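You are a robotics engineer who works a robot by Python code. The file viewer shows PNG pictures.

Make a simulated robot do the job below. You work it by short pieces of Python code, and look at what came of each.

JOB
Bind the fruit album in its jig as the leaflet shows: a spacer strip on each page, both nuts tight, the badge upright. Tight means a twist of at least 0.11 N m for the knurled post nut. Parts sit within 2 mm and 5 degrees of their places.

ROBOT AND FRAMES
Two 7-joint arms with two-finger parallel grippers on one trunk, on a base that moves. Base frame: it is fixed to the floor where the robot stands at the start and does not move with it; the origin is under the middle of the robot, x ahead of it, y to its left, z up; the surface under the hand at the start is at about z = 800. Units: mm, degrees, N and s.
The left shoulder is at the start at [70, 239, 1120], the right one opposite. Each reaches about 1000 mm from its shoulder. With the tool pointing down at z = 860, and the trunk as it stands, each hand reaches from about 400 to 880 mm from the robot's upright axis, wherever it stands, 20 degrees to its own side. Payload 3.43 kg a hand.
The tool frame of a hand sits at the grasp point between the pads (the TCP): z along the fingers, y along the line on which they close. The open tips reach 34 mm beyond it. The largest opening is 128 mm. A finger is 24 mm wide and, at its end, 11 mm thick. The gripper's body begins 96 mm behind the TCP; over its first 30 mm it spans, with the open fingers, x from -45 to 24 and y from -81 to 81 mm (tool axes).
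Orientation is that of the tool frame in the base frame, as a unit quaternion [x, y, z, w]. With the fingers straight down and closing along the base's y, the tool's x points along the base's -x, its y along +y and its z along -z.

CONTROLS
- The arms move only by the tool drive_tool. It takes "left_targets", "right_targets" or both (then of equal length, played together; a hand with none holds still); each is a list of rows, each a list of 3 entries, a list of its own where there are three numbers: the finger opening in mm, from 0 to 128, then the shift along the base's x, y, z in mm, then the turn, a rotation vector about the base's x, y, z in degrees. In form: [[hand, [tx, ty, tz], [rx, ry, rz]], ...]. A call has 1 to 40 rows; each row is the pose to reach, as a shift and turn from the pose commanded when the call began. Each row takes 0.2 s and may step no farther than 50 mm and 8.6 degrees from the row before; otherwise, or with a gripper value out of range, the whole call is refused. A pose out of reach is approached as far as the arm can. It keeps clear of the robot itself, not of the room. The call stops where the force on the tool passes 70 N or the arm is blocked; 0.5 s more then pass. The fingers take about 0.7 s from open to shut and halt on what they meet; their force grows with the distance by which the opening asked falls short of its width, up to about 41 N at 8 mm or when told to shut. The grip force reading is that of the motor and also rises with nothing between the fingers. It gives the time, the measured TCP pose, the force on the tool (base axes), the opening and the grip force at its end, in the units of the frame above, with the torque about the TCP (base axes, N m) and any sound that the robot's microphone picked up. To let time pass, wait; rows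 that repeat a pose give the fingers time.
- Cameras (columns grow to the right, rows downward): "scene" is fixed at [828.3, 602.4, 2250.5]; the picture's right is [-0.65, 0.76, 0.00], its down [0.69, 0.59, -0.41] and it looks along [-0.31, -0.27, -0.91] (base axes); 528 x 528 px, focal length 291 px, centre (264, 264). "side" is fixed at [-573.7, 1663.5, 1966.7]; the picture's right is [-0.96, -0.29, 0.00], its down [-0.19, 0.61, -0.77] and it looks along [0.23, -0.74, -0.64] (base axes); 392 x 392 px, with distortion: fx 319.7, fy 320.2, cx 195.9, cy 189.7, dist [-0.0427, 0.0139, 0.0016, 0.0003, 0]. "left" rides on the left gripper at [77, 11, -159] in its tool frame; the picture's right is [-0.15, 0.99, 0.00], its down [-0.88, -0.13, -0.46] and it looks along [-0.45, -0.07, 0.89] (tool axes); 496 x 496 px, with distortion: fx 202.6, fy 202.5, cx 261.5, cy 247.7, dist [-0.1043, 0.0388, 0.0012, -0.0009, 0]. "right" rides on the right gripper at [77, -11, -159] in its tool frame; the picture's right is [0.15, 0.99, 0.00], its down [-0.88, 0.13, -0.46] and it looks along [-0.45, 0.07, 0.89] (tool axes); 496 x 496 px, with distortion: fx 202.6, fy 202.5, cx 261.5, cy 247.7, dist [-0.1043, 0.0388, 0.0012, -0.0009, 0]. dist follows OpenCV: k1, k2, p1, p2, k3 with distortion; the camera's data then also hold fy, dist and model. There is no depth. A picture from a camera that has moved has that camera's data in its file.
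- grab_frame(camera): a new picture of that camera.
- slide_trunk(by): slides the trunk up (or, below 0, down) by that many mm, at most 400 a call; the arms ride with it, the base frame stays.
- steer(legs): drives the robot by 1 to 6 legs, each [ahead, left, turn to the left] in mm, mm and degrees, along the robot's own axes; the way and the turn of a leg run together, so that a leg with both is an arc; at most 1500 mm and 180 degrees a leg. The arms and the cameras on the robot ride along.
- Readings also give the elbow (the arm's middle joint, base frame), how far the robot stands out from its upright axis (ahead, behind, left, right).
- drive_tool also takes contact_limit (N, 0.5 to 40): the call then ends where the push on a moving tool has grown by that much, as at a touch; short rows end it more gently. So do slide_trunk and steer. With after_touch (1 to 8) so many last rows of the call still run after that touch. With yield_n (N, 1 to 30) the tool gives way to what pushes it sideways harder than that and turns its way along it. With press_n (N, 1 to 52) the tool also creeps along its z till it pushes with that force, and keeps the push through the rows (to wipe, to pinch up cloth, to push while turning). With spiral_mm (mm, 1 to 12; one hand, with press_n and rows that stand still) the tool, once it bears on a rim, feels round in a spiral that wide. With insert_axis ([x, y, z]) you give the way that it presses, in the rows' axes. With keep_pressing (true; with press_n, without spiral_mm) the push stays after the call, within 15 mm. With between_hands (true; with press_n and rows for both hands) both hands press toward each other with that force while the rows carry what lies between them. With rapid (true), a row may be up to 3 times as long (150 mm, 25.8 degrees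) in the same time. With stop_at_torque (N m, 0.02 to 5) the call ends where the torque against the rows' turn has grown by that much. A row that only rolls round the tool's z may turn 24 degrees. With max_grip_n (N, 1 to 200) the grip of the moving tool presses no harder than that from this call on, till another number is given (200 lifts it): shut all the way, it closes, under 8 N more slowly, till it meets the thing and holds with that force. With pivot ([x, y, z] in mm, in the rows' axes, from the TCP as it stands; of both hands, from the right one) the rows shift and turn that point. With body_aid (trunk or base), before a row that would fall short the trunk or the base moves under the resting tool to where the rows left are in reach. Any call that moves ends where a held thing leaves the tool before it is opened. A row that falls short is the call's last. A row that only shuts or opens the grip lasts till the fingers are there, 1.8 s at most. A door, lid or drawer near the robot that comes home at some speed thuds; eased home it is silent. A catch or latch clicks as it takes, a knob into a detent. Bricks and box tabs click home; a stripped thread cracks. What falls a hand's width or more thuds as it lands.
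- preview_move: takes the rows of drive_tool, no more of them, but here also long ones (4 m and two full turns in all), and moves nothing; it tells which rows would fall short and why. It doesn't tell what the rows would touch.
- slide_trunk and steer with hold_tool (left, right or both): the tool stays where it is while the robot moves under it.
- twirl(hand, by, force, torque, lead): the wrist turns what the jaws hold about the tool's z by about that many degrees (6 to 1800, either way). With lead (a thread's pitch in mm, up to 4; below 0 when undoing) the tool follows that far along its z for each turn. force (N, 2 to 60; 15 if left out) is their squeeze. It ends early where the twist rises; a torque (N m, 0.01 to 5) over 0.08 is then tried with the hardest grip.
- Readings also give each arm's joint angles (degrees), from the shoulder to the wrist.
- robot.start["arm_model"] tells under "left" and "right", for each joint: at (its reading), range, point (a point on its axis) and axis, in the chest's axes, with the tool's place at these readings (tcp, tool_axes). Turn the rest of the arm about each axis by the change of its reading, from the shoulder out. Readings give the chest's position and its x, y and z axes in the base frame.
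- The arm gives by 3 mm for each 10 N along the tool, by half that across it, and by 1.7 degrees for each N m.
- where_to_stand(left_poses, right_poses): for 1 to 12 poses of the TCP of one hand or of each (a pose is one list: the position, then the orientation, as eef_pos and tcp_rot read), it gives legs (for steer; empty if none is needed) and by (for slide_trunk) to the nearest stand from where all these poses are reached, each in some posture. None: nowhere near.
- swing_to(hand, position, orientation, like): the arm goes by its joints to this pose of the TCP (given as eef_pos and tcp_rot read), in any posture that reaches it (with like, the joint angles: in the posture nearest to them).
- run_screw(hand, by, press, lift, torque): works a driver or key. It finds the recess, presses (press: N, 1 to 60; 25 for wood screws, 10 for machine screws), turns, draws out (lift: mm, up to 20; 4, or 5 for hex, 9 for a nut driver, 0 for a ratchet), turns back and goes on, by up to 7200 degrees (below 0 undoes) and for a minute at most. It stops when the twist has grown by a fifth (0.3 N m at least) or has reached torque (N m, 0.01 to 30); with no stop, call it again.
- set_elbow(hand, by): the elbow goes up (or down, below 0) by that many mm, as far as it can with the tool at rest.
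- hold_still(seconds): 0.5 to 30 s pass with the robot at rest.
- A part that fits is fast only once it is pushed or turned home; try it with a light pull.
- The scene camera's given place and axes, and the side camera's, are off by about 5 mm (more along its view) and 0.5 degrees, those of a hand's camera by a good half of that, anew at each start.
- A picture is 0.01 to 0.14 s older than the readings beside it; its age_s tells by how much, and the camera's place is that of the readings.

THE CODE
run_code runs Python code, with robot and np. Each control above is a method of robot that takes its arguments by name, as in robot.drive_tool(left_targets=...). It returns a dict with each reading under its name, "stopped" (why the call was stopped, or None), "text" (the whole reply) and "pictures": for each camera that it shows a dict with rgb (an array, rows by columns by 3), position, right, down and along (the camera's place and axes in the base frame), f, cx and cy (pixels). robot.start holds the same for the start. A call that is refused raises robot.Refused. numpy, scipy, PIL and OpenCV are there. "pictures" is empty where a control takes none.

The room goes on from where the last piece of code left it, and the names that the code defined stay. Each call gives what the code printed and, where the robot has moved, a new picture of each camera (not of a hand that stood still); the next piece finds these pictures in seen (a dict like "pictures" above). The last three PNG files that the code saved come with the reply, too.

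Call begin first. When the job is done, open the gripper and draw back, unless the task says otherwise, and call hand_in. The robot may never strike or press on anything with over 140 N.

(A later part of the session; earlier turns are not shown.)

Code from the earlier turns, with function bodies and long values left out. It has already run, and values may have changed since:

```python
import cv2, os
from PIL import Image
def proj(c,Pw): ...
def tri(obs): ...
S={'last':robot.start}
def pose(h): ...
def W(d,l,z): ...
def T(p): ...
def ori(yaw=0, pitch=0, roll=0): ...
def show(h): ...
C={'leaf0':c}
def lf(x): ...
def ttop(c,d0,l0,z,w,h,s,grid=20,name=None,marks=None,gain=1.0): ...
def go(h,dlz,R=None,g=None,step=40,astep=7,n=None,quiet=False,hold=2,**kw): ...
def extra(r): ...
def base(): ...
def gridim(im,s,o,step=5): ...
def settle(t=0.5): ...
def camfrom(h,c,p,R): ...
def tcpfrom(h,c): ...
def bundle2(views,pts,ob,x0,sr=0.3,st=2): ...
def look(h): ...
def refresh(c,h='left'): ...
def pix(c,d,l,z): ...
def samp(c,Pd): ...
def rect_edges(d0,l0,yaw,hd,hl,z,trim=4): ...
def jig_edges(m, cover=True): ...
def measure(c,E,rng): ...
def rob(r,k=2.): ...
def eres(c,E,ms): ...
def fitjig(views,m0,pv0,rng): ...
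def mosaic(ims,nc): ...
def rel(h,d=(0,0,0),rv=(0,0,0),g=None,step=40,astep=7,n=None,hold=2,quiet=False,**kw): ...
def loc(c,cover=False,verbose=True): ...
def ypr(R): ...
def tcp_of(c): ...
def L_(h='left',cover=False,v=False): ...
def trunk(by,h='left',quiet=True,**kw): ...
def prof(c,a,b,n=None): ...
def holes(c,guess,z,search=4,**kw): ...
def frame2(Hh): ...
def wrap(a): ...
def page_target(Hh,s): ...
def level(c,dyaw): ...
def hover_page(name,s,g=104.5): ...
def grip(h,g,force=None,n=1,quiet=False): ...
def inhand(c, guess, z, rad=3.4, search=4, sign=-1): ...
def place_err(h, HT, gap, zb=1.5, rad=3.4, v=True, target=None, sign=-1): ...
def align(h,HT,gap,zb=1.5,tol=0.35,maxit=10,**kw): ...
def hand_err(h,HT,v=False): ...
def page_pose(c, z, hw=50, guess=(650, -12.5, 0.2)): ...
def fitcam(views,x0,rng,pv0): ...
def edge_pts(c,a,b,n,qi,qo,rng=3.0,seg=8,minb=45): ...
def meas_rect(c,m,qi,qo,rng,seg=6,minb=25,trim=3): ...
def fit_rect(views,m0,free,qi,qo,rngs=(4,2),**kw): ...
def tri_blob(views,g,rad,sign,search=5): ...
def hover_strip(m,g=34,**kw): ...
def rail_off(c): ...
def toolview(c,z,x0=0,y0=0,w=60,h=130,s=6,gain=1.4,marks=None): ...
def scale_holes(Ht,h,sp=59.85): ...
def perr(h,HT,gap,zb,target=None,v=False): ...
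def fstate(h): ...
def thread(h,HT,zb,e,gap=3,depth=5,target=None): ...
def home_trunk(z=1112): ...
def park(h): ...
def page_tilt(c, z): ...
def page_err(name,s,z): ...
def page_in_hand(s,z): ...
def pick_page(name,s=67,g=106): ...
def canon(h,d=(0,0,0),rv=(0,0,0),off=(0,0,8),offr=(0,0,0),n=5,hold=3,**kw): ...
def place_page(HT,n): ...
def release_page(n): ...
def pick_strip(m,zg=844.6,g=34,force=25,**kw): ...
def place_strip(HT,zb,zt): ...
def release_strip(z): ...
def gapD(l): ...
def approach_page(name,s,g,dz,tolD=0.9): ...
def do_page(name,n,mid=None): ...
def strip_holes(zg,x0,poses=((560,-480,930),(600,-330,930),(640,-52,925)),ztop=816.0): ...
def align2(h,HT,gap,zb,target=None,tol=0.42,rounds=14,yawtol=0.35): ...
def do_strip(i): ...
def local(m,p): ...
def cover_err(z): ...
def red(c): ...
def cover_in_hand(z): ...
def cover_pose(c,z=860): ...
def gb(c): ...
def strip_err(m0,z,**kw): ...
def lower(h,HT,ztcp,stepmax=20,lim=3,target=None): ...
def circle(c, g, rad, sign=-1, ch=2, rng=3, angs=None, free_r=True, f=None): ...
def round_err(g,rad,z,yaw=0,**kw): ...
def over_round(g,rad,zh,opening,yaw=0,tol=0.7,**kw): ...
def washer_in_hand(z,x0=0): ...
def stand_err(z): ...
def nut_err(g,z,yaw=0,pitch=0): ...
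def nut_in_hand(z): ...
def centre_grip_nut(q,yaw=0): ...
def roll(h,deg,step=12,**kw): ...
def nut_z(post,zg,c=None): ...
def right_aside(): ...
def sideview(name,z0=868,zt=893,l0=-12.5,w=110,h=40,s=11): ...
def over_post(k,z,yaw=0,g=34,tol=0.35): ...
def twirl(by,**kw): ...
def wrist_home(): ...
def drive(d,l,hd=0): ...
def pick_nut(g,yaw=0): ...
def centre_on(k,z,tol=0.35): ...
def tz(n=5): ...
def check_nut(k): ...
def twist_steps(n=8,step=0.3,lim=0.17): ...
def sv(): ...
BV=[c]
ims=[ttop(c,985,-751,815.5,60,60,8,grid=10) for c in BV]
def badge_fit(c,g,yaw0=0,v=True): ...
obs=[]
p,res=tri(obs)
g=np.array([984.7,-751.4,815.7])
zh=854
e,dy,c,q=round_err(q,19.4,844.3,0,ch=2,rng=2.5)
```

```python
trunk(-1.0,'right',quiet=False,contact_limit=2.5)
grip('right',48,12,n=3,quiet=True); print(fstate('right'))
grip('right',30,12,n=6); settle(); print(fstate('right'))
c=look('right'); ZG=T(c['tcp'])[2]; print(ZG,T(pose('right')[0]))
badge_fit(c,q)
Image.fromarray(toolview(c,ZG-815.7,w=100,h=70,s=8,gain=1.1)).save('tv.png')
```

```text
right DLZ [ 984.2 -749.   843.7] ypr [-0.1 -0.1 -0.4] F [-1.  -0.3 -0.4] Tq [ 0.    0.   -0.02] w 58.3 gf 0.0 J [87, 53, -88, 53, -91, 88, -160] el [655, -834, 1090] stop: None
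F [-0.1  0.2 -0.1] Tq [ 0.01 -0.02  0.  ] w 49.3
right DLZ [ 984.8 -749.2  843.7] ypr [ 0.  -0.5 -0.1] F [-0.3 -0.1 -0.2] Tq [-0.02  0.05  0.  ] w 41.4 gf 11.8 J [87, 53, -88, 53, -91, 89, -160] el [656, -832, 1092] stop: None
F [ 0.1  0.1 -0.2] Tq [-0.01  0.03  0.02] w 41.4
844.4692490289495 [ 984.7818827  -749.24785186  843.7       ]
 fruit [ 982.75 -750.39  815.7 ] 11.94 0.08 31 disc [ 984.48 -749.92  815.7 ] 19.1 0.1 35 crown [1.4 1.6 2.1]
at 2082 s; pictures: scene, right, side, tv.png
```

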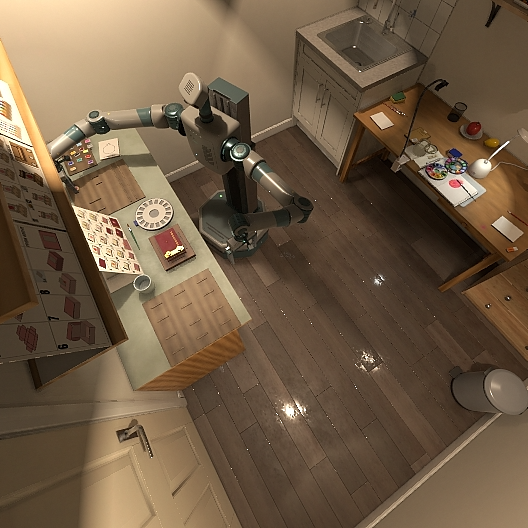

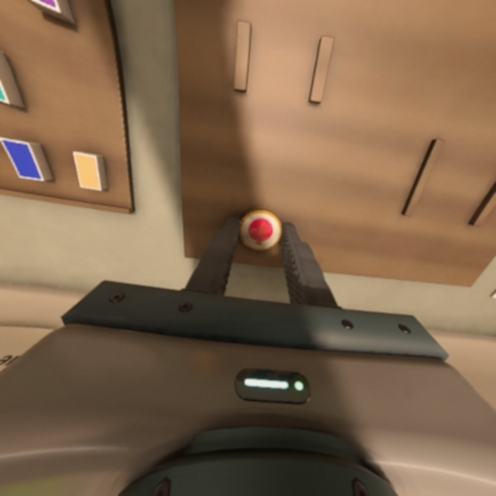

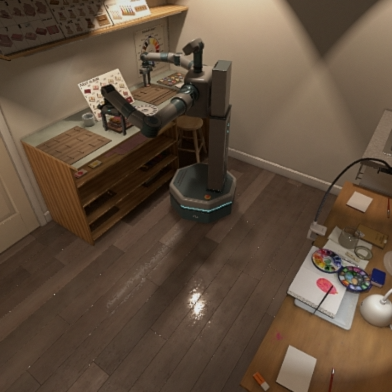

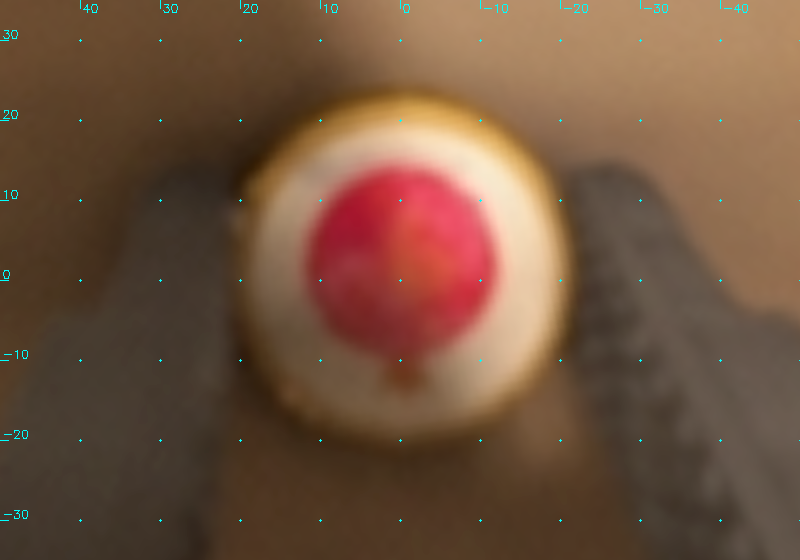

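```python
def badge_hand(c=None,z=28.4,v=True):
    if c is None: settle(); c=look('right')
    _,cc=inhand(c,[],z); qw,qf,cr,rw=badge_fit(cc,(0,0,-z),yaw0=180,v=v)
    return np.array([qw[0],-qw[1],z]),wrap(cr-180),c
B0,a0,c=badge_hand(c); print(B0,a0)
grip('right',30,22,n=4); B1,a1,c=badge_hand(); print(B1,a1)
trunk(12,'right',quiet=False,contact_limit=5); B2,a2,c=badge_hand(); print(B2,a2,fstate('right'))
trunk(40,'right',quiet=False); B2,a2,c=badge_hand(); print(B2,a2,fstate('right'))
Image.fromarray(toolview(c,28.4,w=100,h=70,s=8,gain=1.1)).save('tv.png')
```

```text
fruit [  2.31  -0.08 -28.4 ] 11.93 0.08 31 disc [  0.57  -0.55 -28.4 ] 19.09 0.09 35 crown [181.3 181.6 182. ]
[ 0.57236597  0.54551014 28.4       ] 1.6396399338150616
right DLZ [ 984.4 -749.1  843.7] ypr [ 0.  -0.5 -0.1] F [0.  0.5 0.2] Tq [ 0.02 -0.    0.04] w 41.4 gf 18.9 J [87, 53, -88, 53, -91, 89, -160] el [656, -832, 1092] stop: None
 fruit [  2.28  -0.09 -28.4 ] 11.95 0.1 31 disc [  0.62  -0.54 -28.4 ] 19.05 0.18 36 crown [181.6 181.8 182.1]
[ 0.62303742  0.5377038  28.4       ] 1.8375930969621095
right DLZ [ 985.3 -749.2  854.2] ypr [ 0.  -0.5 -0.1] F [-1.1 -0.5  0.1] Tq [ 0.01 -0.02  0.03] w 41.4 gf 19.3 J [87, 53, -88, 53, -91, 89, -160] el [655, -834, 1102] stop: None
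 fruit [  2.36  -0.08 -28.4 ] 11.92 0.11 31 disc [  0.7  -0.6 -28.4] 19.01 0.11 36 crown [181.7 181.9 182. ]
[ 0.69585165  0.60426254 28.4       ] 1.8506533210938017 F [-0.1 -0.2 -0.2] Tq [0.02 0.01 0.  ] w 41.4
right DLZ [ 984.5 -750.5  893.9] ypr [ 0.  -0.5 -0.1] F [ 0.3  0.2 -0.8] Tq [-0.02  0.02  0.  ] w 41.4 gf 20.1 J [88, 53, -90, 52, -90, 88, -160] el [657, -833, 1144] stop: None
 fruit [  2.34  -0.08 -28.4 ] 11.91 0.1 31 disc [  0.65  -0.49 -28.4 ] 19.03 0.08 30 crown [181.3 181.3 181.6]
[ 0.65117883  0.48748261 28.4       ] 1.3977166468939686 F [ 0.1 -0.1 -0.2] Tq [ 0.03 -0.    0.01] w 41.4
at 2087 s; pictures: scene, right, left, side, tv.png
```

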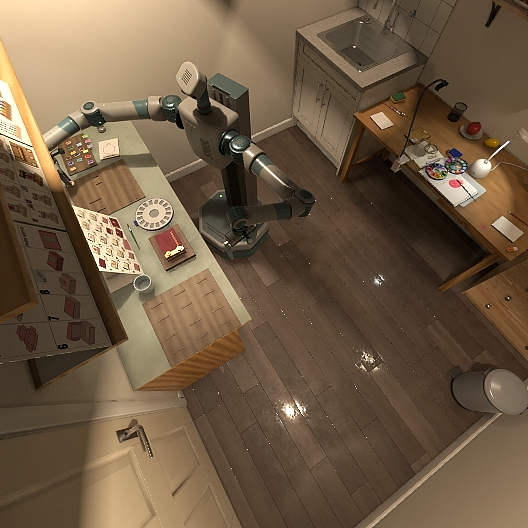

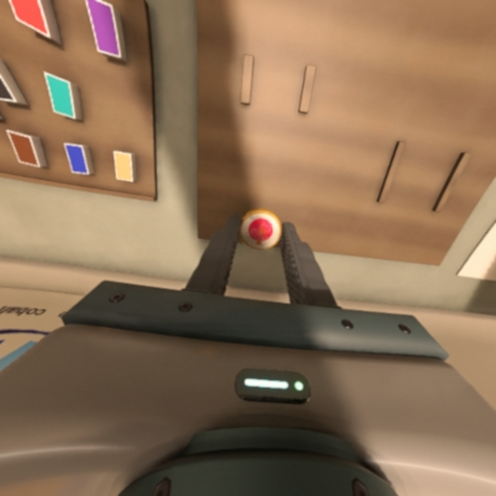

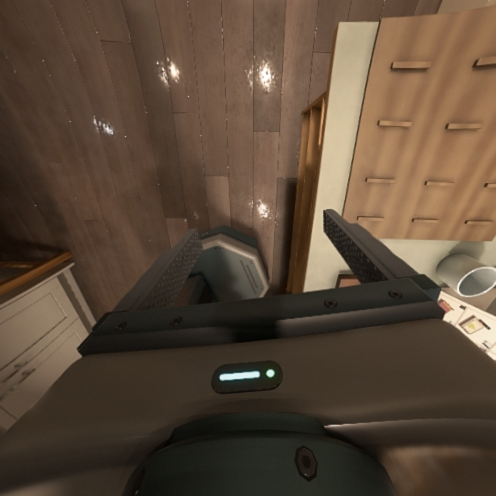

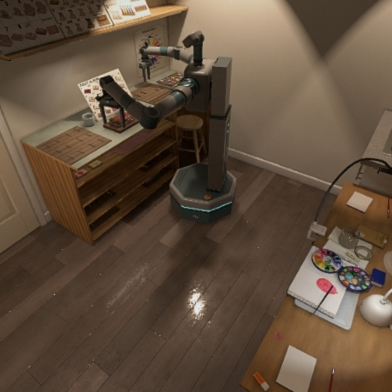

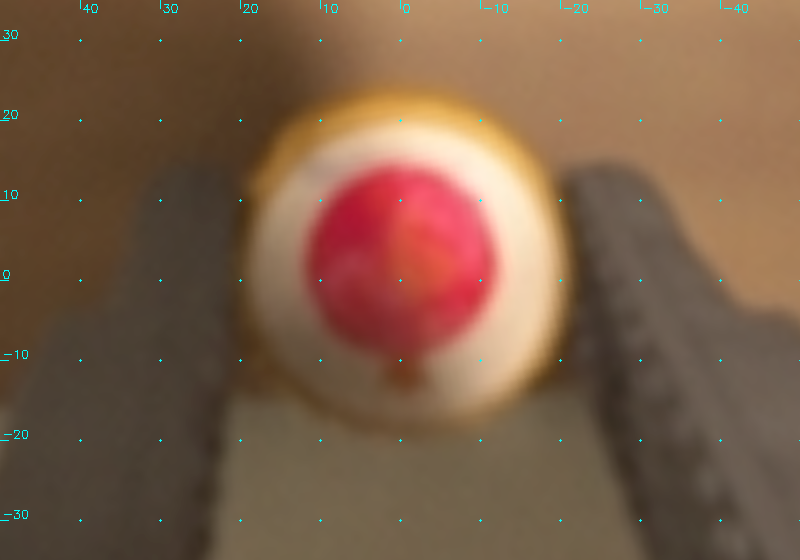

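```python
go('right',(800,-720,990),ori(0),step=25,quiet=True); home_trunk()
go('right',(720,-450,985),ori(20),step=25)
B2,a2,c=badge_hand(); print(B2,a2,fstate('right'))
drive(130,-250,0); show('right'); show('left')
B2,a2,c=badge_hand(); print(B2,a2,fstate('right'))
```

```text
right DLZ [ 720.1 -450.   983.2] ypr [20.   0.   0.2] F [-0.  -0.2  0.2] Tq [0.01 0.03 0.03] w 41.4 gf 19.5 J [98, 45, -84, 113, -80, 99, -112] el [675, -785, 1165] stop: None
 fruit [  2.25  -0.04 -28.4 ] 12.13 0.04 31 disc [  0.73  -0.3  -28.4 ] 19.12 0.11 36 crown [181.6 181.6 181.8]
[ 0.72841638  0.29849427 28.4       ] 1.6447844274582621 F [ 0.1 -0.1 -0.3] Tq [-0.01  0.02  0.04] w 41.4
base [ 130.1 -248.5    0. ] None
right DLZ [ 674.7 -475.   984.1] ypr [ 0.  -0.1  0.1] F [0.2 0.4 1.4] Tq [-0.03  0.01  0.  ] w 41.4 gf 19.4 J [98, 45, -84, 113, -80, 99, -112] el [520, -775, 1164] stop: None
left DLZ [ 576.2  294.1 1013.1] ypr [-100.1    0.1   -0.1] F [-0.2  0.3  0.2] Tq [-0.01  0.02  0.01] w 127.9 gf 0.1 J [85, 83, -62, 109, -83, 112, 107] el [280, 411, 1122] stop: None
 fruit [  2.49  -0.11 -28.4 ] 12.1 0.07 31 disc [  0.82  -0.08 -28.4 ] 19.07 0.14 35 crown [181.5 181.7 181.6]
[ 0.82206139  0.08209206 28.4       ] 1.5968321551688405 F [ 0.1 -0.1 -0.3] Tq [ 0.    0.   -0.01] w 41.4
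at 2099 s; pictures: scene, right, left, side
```

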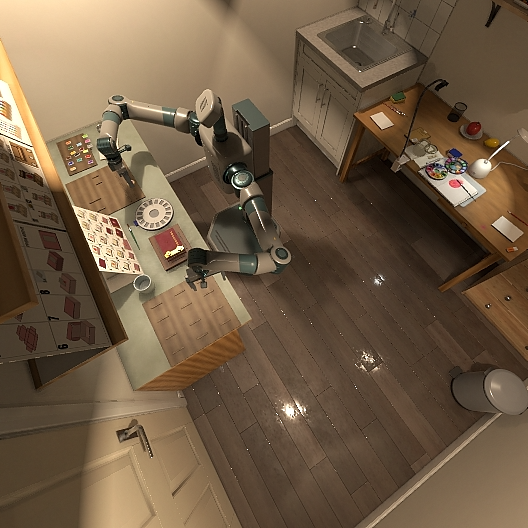

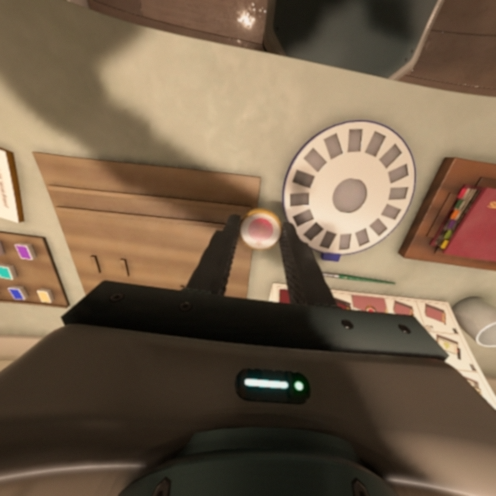

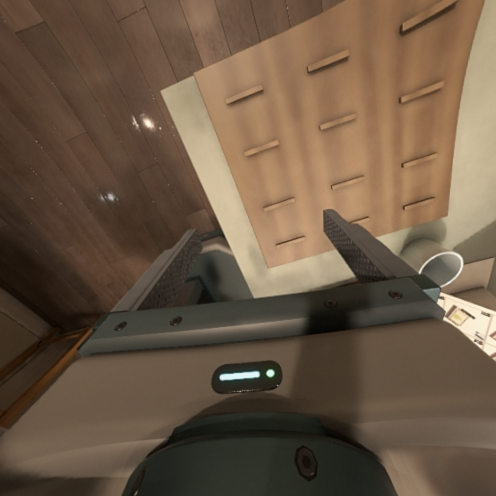

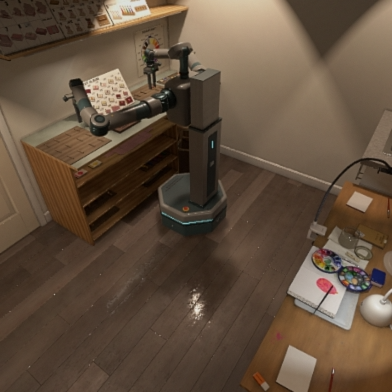

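```python
HB=np.array([[0.7,0.05,28.4]]); TG=((658.0,-88.6,866.1),-1.3)
go('right',(658.7,-88.6,950),ori(-1.3),step=25,quiet=True)
go('right',(658.7,-88.6,918),ori(-1.3),n=5,quiet=True)
e,dy,c,ok=align2('right',HB,3,7.6,target=TG,tol=0.35,yawtol=0.5); print(e,dy,ok,fstate('right'))
B2,a2,_=badge_hand(); print(B2,a2)
```

```text
loc [-0.    0.03 -0.01  0.61  0.14  0.21] 0:0.05(14) 1:0.04(27) 2:-0.02(21) 3:0.05(21) tcp [659.49 -88.47 916.84] [-1.42  0.18  0.03]
  arm [-0.73 -1.01 -1.77] 0.12
  tries [[-0.03, -0.24]] dyaw 0.08 ypr [-1.38  0.13 -0.06]
[ 0.10949784 -0.22187804 -0.16951888] 0.0802243636668436 True F [-0.  -0.2 -0.1] Tq [-0.04  0.01 -0.03] w 41.4
 fruit [  2.27  -0.08 -28.4 ] 12.14 0.07 31 disc [  0.36  -0.34 -28.4 ] 19.5 0.08 36 crown [181.6 181.7 181.8]
[ 0.36264612  0.33682555 28.4       ] 1.7012749233578006
at 2111 s; pictures: scene, right, side
```

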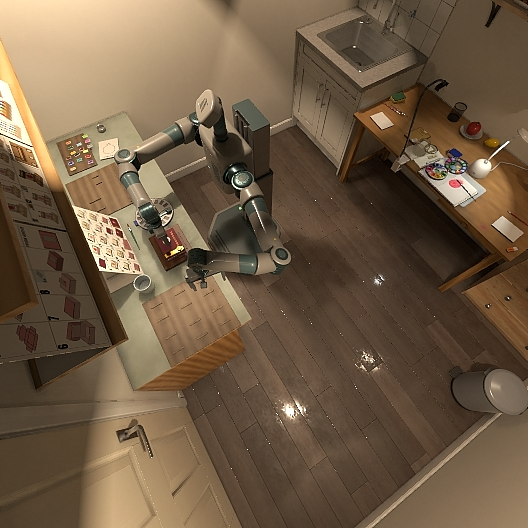

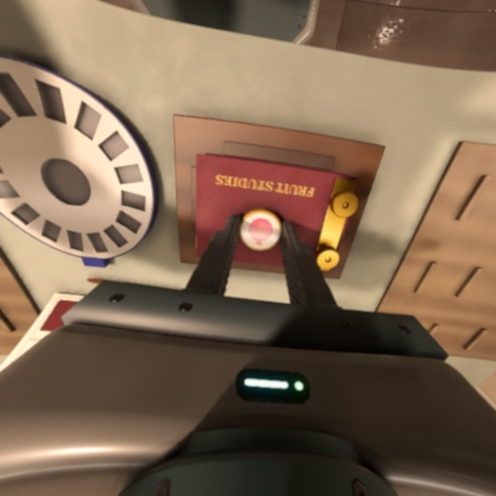

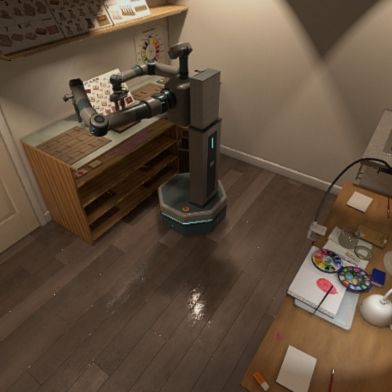

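```python
def bstate():
    e,dy,c,mid=perr('right',HB,0,7.6,TG); B,a,_=badge_hand(c=look('right'),v=False)
    print('underside z',round(mid[2]-7.6,2),'xy err',e[:2].round(2),'dyaw',round(dy,2),'in hand',B.round(2),round(a,1),fstate('right'),'tcp',T(pose('right')[0]).round(1)); return e,dy,c
r=trunk(-8.0,'right',quiet=False,contact_limit=2.5); bstate();
```

```text
right DLZ [657.8 -88.6 898.1] ypr [-1.4  0.1 -0.1] F [-0.2 -0.7 -0.9] Tq [-0.01 -0.01 -0.02] w 41.4 gf 19.6 J [94, -4, -90, 86, -87, 90, -88] el [623, -429, 1133] stop: None
underside z 861.75 xy err [ 0.44 -0.24] dyaw 0.05 in hand [ 0.4  0.3 28.4] 1.6 F [-0.2 -0.1  0.4] Tq [-0.02 -0.02  0.  ] w 41.4 tcp [657.7 -88.6 898. ]
at 2113 s; pictures: scene, right, left, side
```

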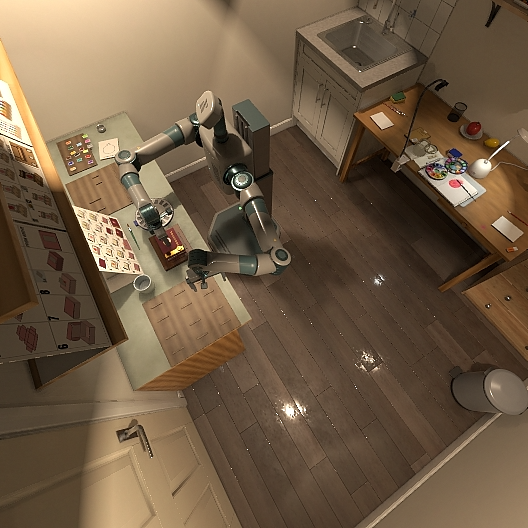

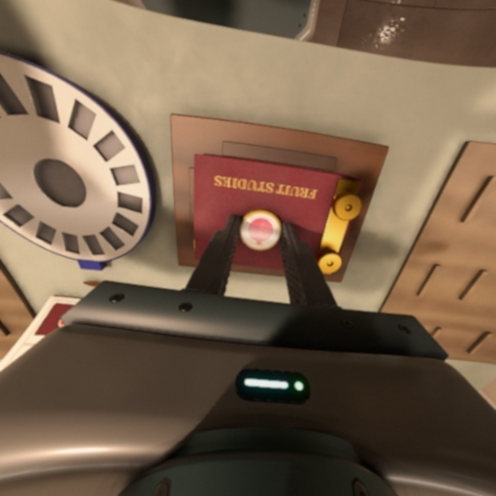

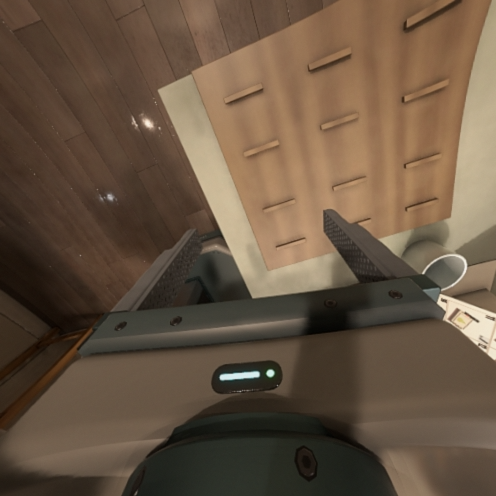

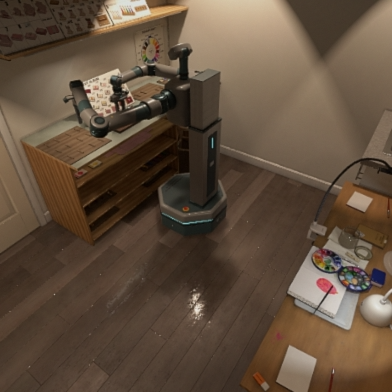

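```python
r=trunk(-3.0,'right',quiet=False,contact_limit=3); bstate();
r=trunk(-3.0,'right',quiet=False,contact_limit=5); bstate();
```

```text
right DLZ [659.1 -86.8 897.9] ypr [-1.4  0.  -0.1] F [-1.7 -1.   1.1] Tq [0.01 0.01 0.02] w 41.4 gf 19.8 J [94, -4, -90, 86, -86, 90, -88] el [626, -430, 1131] stop: the force on the tool changed by as much as was asked; the commanded pose is now the measured one
   > heard: snap
underside z 861.37 xy err [-0.15 -0.6 ] dyaw 0.06 in hand [ 0.3   0.35 28.4 ] 1.7 F [-0.8 -0.3  0.9] Tq [0.05 0.02 0.  ] w 41.4 tcp [659.2 -86.8 898. ]
right DLZ [659.1 -86.8 897.9] ypr [-1.4  0.1 -0.1] F [-1.8 -1.2  1.3] Tq [0.05 0.03 0.02] w 41.4 gf 19.6 J [94, -4, -90, 86, -86, 90, -88] el [626, -430, 1131] stop: the force on the tool changed by as much as was asked; the commanded pose is now the measured one
underside z 861.34 xy err [-0.23 -0.65] dyaw 0.06 in hand [ 0.34  0.34 28.4 ] 2.1 F [-0.3 -0.2  1. ] Tq [ 0.03 -0.01 -0.01] w 41.4 tcp [659.3 -86.8 897.9]
at 2116 s; pictures: scene, side
```

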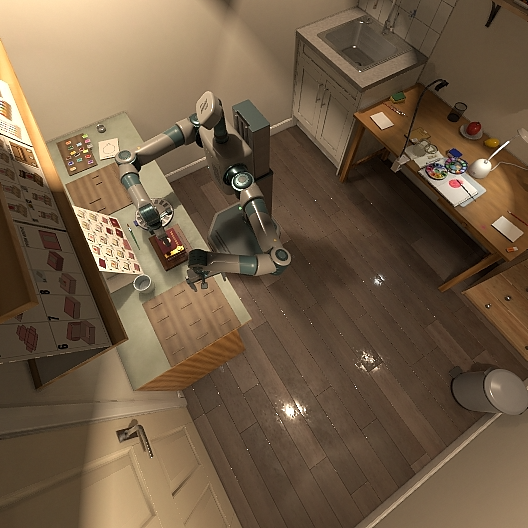

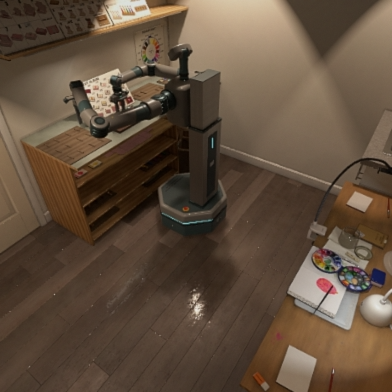

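```python
for k in range(4):
    r=trunk(0.5,'right',quiet=True); settle(1.0); print(fstate('right'),T(pose('right')[0]).round(1)); extra(r)
    if T(S['last']['right_mean force'])[2]<-1.5: break
bstate();
```

```text
F [ 0.1 -0.1  0.7] Tq [-0.03  0.    0.04] w 41.4 [659.4 -86.7 898. ]
F [-0.  -0.1 -0.8] Tq [ 0.02 -0.    0.04] w 41.4 [659.1 -86.8 898.2]
F [-0.1  0.  -1.4] Tq [-0.03 -0.01  0.01] w 41.4 [659.6 -87.9 897.2]
F [ 0.1  0.1 -1.7] Tq [-0.1   0.01  0.01] w 41.4 [658.6 -87.1 897.9]
underside z 862.34 xy err [ 0.07 -0.12] dyaw 0.06 in hand [ 0.37  0.34 28.4 ] 1.8 F [-0.   0.1 -2. ] Tq [-0.08 -0.05 -0.01] w 41.4 tcp [658.5 -87.  897.9]
at 2123 s; pictures: scene, side
```

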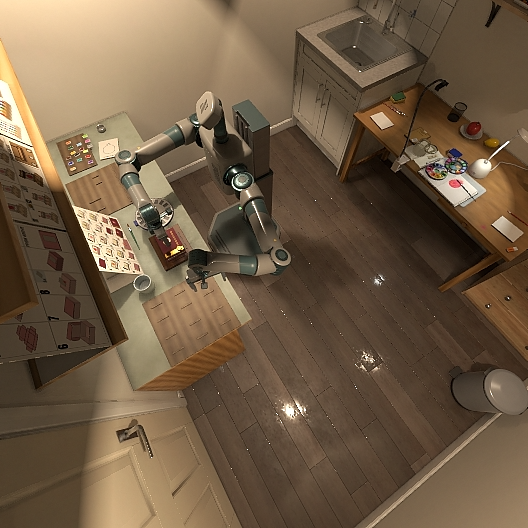

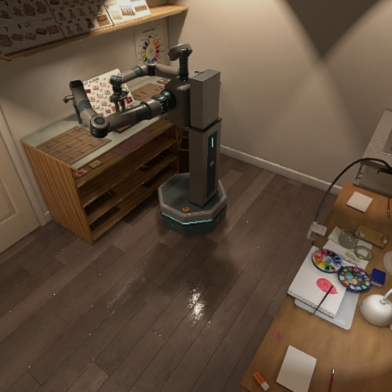

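```python
r=trunk(-2.5,'right',quiet=False); settle(1.0); print(fstate('right'))
grip('right',58,n=4); trunk(25,'right',quiet=False)
FV=[]
for p in [(700,-85,925),(740,-78,915),(740,-110,935)]:
    go('right',p,ori(0),step=25,quiet=True); rel('right',(0,0,-1.5),n=3,quiet=True); settle(); c=loc(look('right')); FV.append(c)
    cover_pose(c,861.3); badge_fit(c,(658,-88.6,868.9))
ttop(FV[1],650,-70,868.9,190,140,5,name='cov.png',gain=1.1,marks=[(658,-88.6,21)]);
```

```text
right DLZ [658.7 -88.1 896.1] ypr [-1.5  0.1  0. ] F [ 0.1 -0.3  1.4] Tq [-0.01  0.05  0.  ] w 41.4 gf 19.9 J [94, -4, -90, 86, -86, 90, -88] el [625, -428, 1135] stop: None
F [-0.1  0.2  2.1] Tq [ 0.04  0.01 -0.03] w 41.4
right DLZ [658.7 -87.1 896.3] ypr [-1.5  0.1 -0.1] F [-0.   1.1  0.3] Tq [0.03 0.01 0.01] w 58.2 gf 0.0 J [94, -4, -90, 86, -86, 90, -88] el [625, -428, 1135] stop: None
right DLZ [658.9 -86.7 920. ] ypr [-1.5  0.  -0.1] F [-0.3 -0.6  0.3] Tq [-0.02  0.02  0.03] w 58.2 gf 0.2 J [94, -5, -90, 86, -86, 90, -88] el [623, -426, 1158] stop: None
 loc [ 0.    0.04  0.01  0.71 -0.03 -0.15] 0:-0.04(16) 1:-0.06(27) 2:-0.05(21) 3:0.12(21) tcp [699.78 -85.45 925.73] [0.12 0.06 0.05]
cover [649.67 -75.62  -0.21  54.79  79.85 861.3 ] [18, 22, 8, 17]
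 fruit [656.26 -87.92 868.9 ] 11.95 0.14 31 disc [658.03 -87.76 868.9 ] 19.56 0.12 36 crown [0.1 0.1 0.1]
 loc [ 0.01  0.01  0.    0.22  0.29 -0.52] 0:-0.06(27) 1:-0.06(23) 2:-0.01(21) 3:0.06(20) tcp [739.66 -79.21 913.23] [0.12 0.02 0.07]
cover [650.01 -75.46  -0.16  54.65  79.89 861.3 ] [21, 22, 8, 17]
 fruit [656.11 -88.02 868.9 ] 12.01 0.08 31 disc [658.14 -87.98 868.9 ] 19.72 0.27 36 crown [ 0.1 -0.   0. ]
 loc [-0.02  0.03  0.04  0.71  0.84 -0.22] 0:-0.10(27) 1:-0.02(27) 2:-0.05(21) 3:0.05(21) tcp [ 739.59 -108.83  933.86] [-0.4   0.2   0.04]
cover [649.83 -75.85  -0.23  54.68  79.8  861.3 ] [21, 22, 7, 17]
 fruit [655.91 -87.91 868.9 ] 11.95 0.14 31 disc [657.75 -87.64 868.9 ] 19.43 0.12 36 crown [0.2 0.3 0.4]
at 2135 s; pictures: scene, right, left, side, cov.png
```

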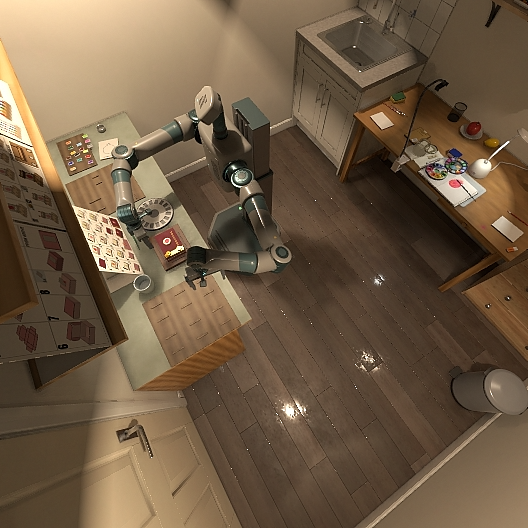

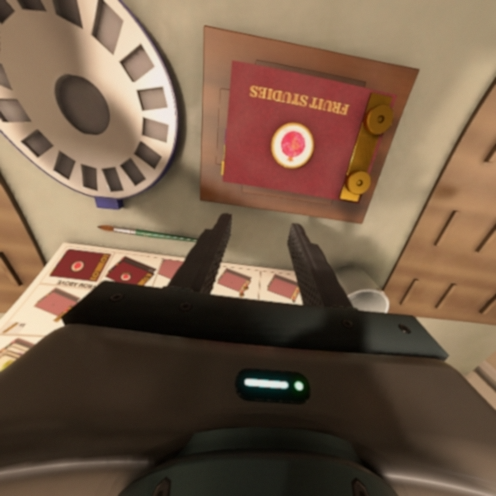

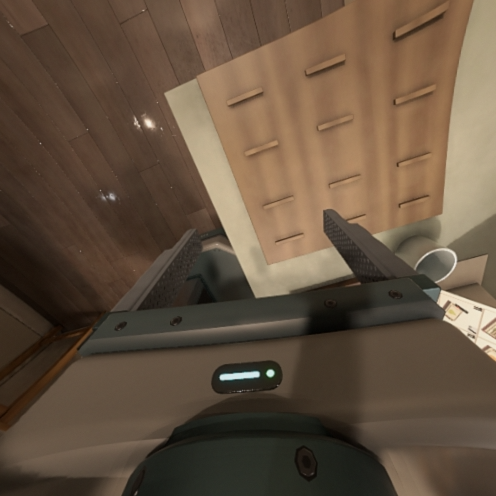

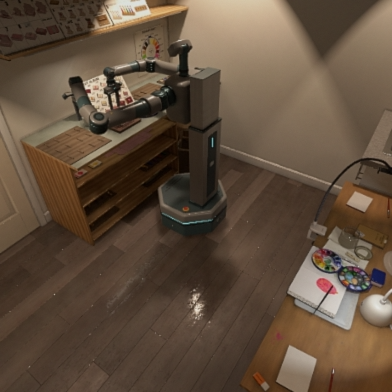

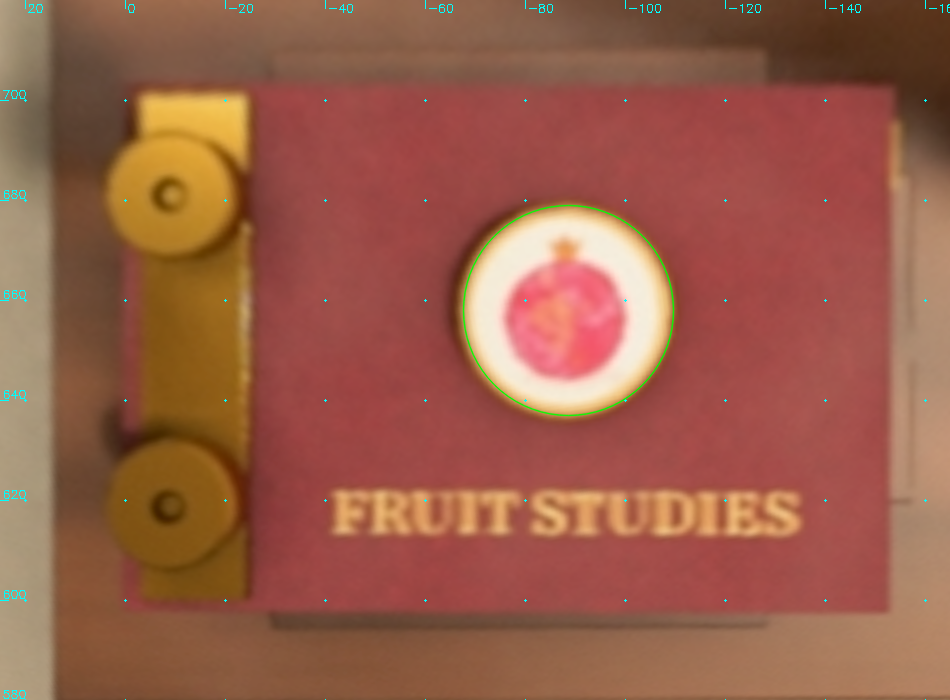

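```python
go('right',(700,-200,985),ori(0),quiet=True); go('right',(660,-420,985),ori(0),g=128,quiet=True); home_trunk(); show('right'); show('left'); print(base())
```

```text
right DLZ [ 656.5 -418.7  973.7] ypr [ 0.1 -0.2 -0.1] F [-0.6 -0.6  0. ] Tq [-0.   -0.03  0.  ] w 128.0 gf 0.1 J [98, 39, -85, 115, -80, 96, -103] el [547, -738, 1169] stop: None
left DLZ [ 577.   294.7 1014.4] ypr [-100.     0.    -0.2] F [ 0.1  0.  -0.2] Tq [ 0.03 -0.   -0.04] w 127.9 gf 0.0 J [85, 83, -62, 109, -83, 112, 107] el [284, 410, 1124] stop: None
[ 130.16855919 -248.5617553    -0.1       ]
at 2139 s; pictures: scene, right, left, side
```

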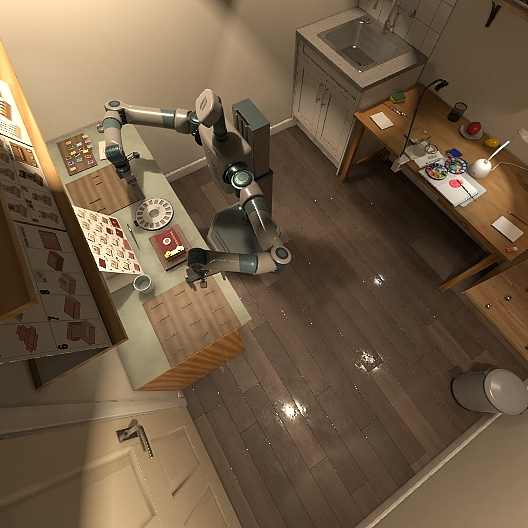

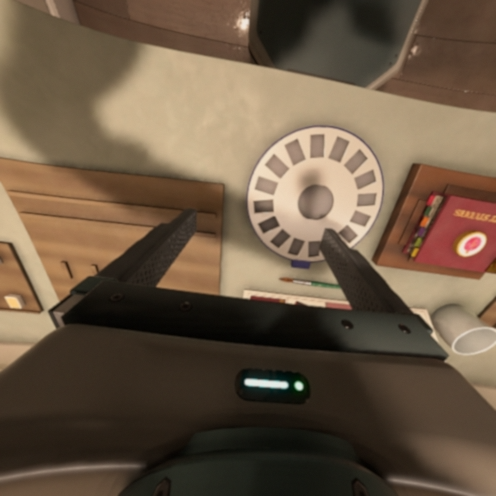

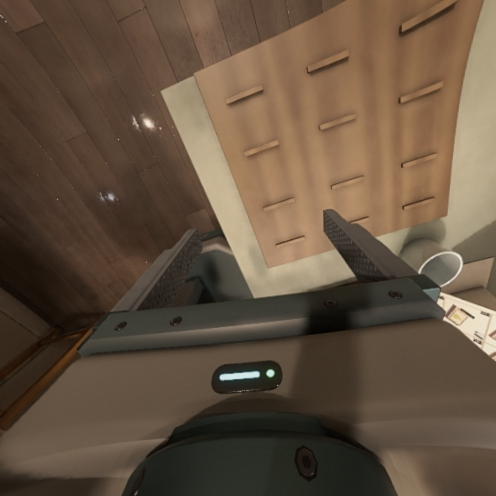

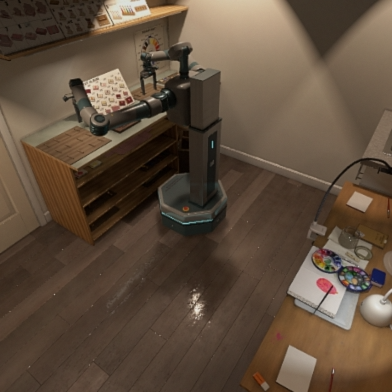

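```python
im=sideview('final',z0=848,zt=903,l0=-2,w=130,h=80,s=8)
Image.fromarray(np.asarray(im)).save('side.png')
Image.fromarray(cv2.resize(np.rot90(C['final']['rgb'],2).copy(),None,fx=2,fy=2,interpolation=cv2.INTER_CUBIC)).save('side_raw.png')
show('left')
```

```text
cam [682.  96. 913.]
left DLZ [ 579.3  301.1 1019.9] ypr [-99.8   0.3  -0.2] F [-0.1  0.8  0. ] Tq [-0.01 -0.01  0.01] w 127.9 gf 0.1 J [77, 82, -54, 108, -84, 113, 107] el [287, 407, 1122] stop: None
at 2150 s; pictures: scene, left, side, side.png, side_raw.png
```

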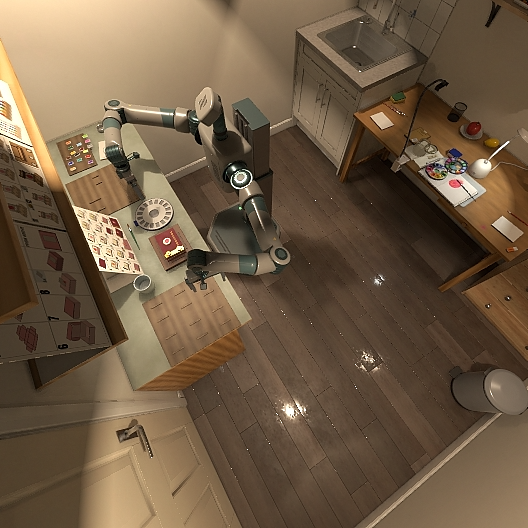

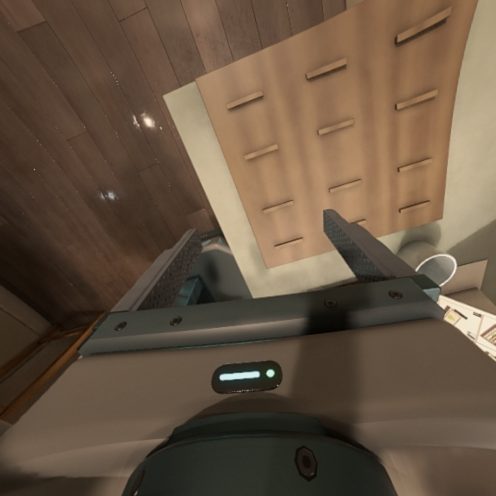

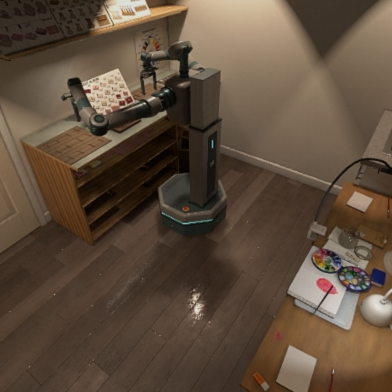

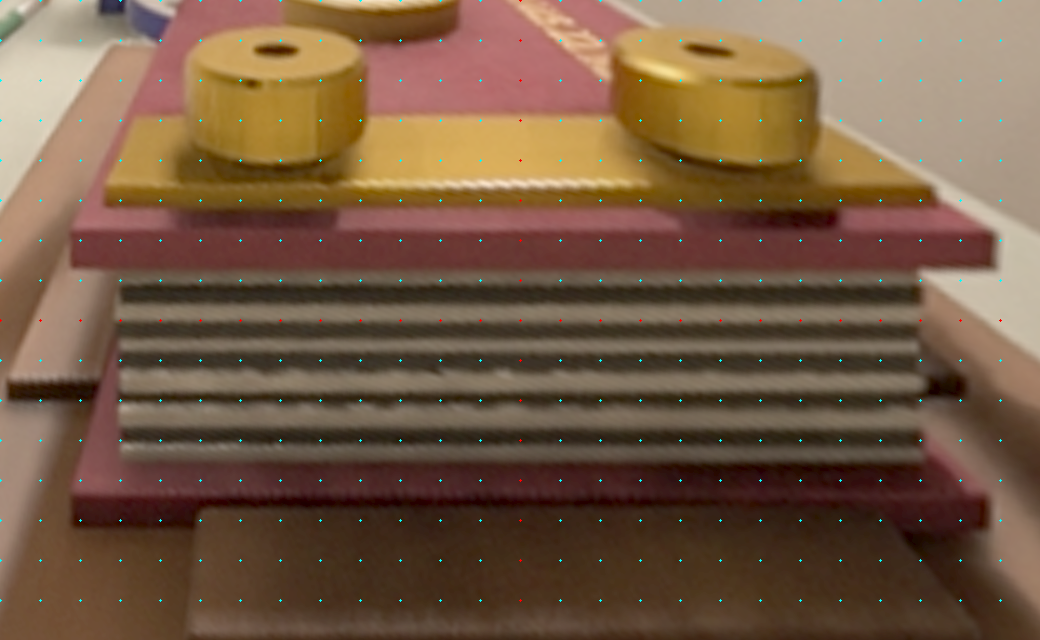

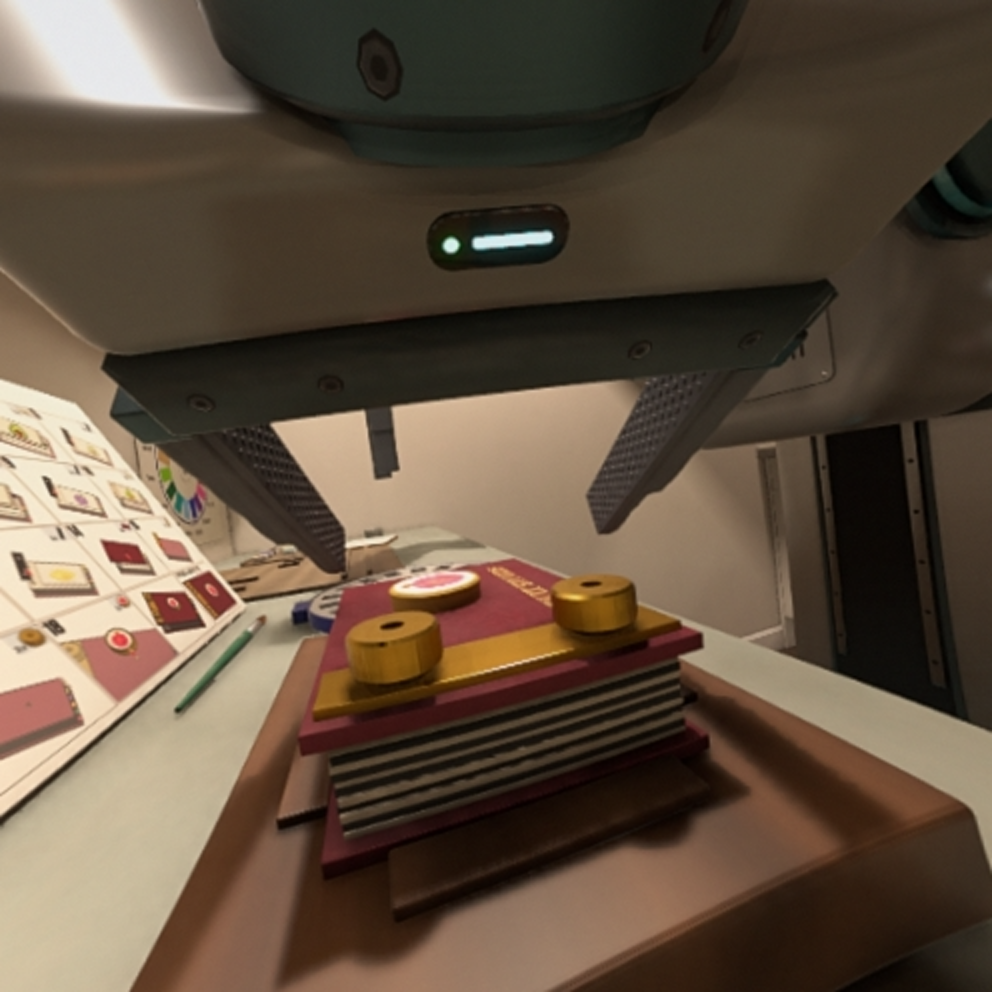

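```python
a=robot.start['pictures']['scene']['rgb']; settle(2.0); b=robot.grab_frame(camera='scene')['pictures']['scene']['rgb']
cr=lambda x:cv2.resize(np.ascontiguousarray(x[100:400,40:270]),None,fx=2.6,fy=2.6,interpolation=cv2.INTER_CUBIC)
Image.fromarray(np.hstack([cr(a),cr(b)])).save('cmp.png'); show('right'); show('left')
```

```text
right DLZ [ 656.6 -418.6  973.4] ypr [ 0.1 -0.2 -0.1] F [ 0.2 -0.3 -0.4] Tq [-0.02  0.02  0.02] w 128.0 gf 0.0 J [98, 39, -85, 116, -80, 96, -103] el [549, -737, 1172] stop: None
left DLZ [ 579.2  301.  1019.7] ypr [-99.8   0.2  -0.1] F [-0.1 -0.3 -0.5] Tq [ 0.04 -0.03 -0.03] w 127.9 gf 0.0 J [77, 82, -54, 108, -84, 113, 107] el [284, 406, 1121] stop: None
at 2152 s; pictures: scene, side, cmp.png
```

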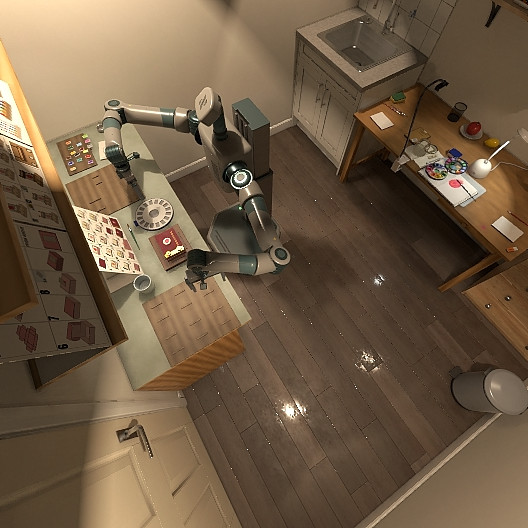

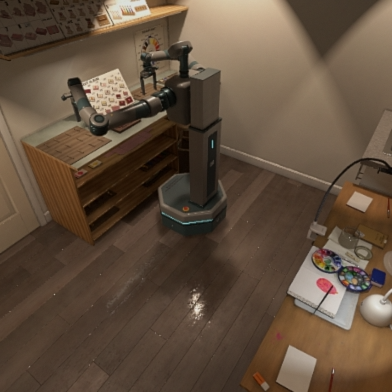

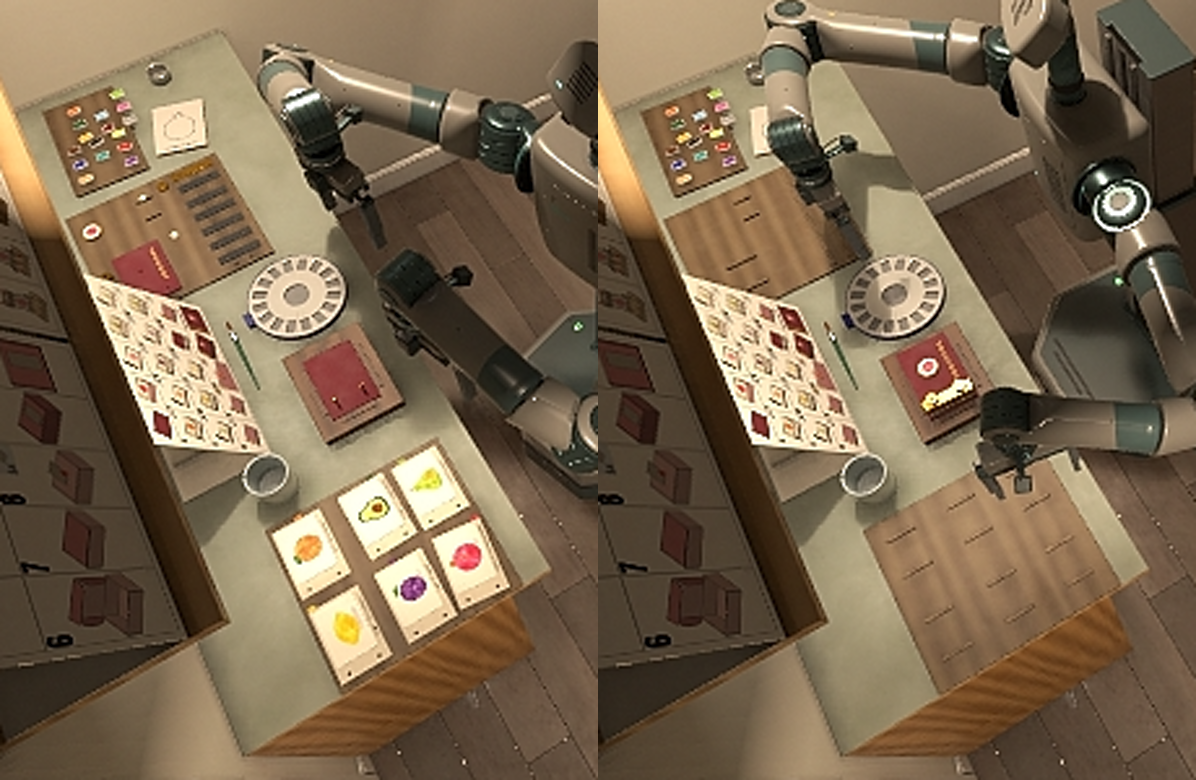

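Request:
hand_in()

```text
Handed in.
```

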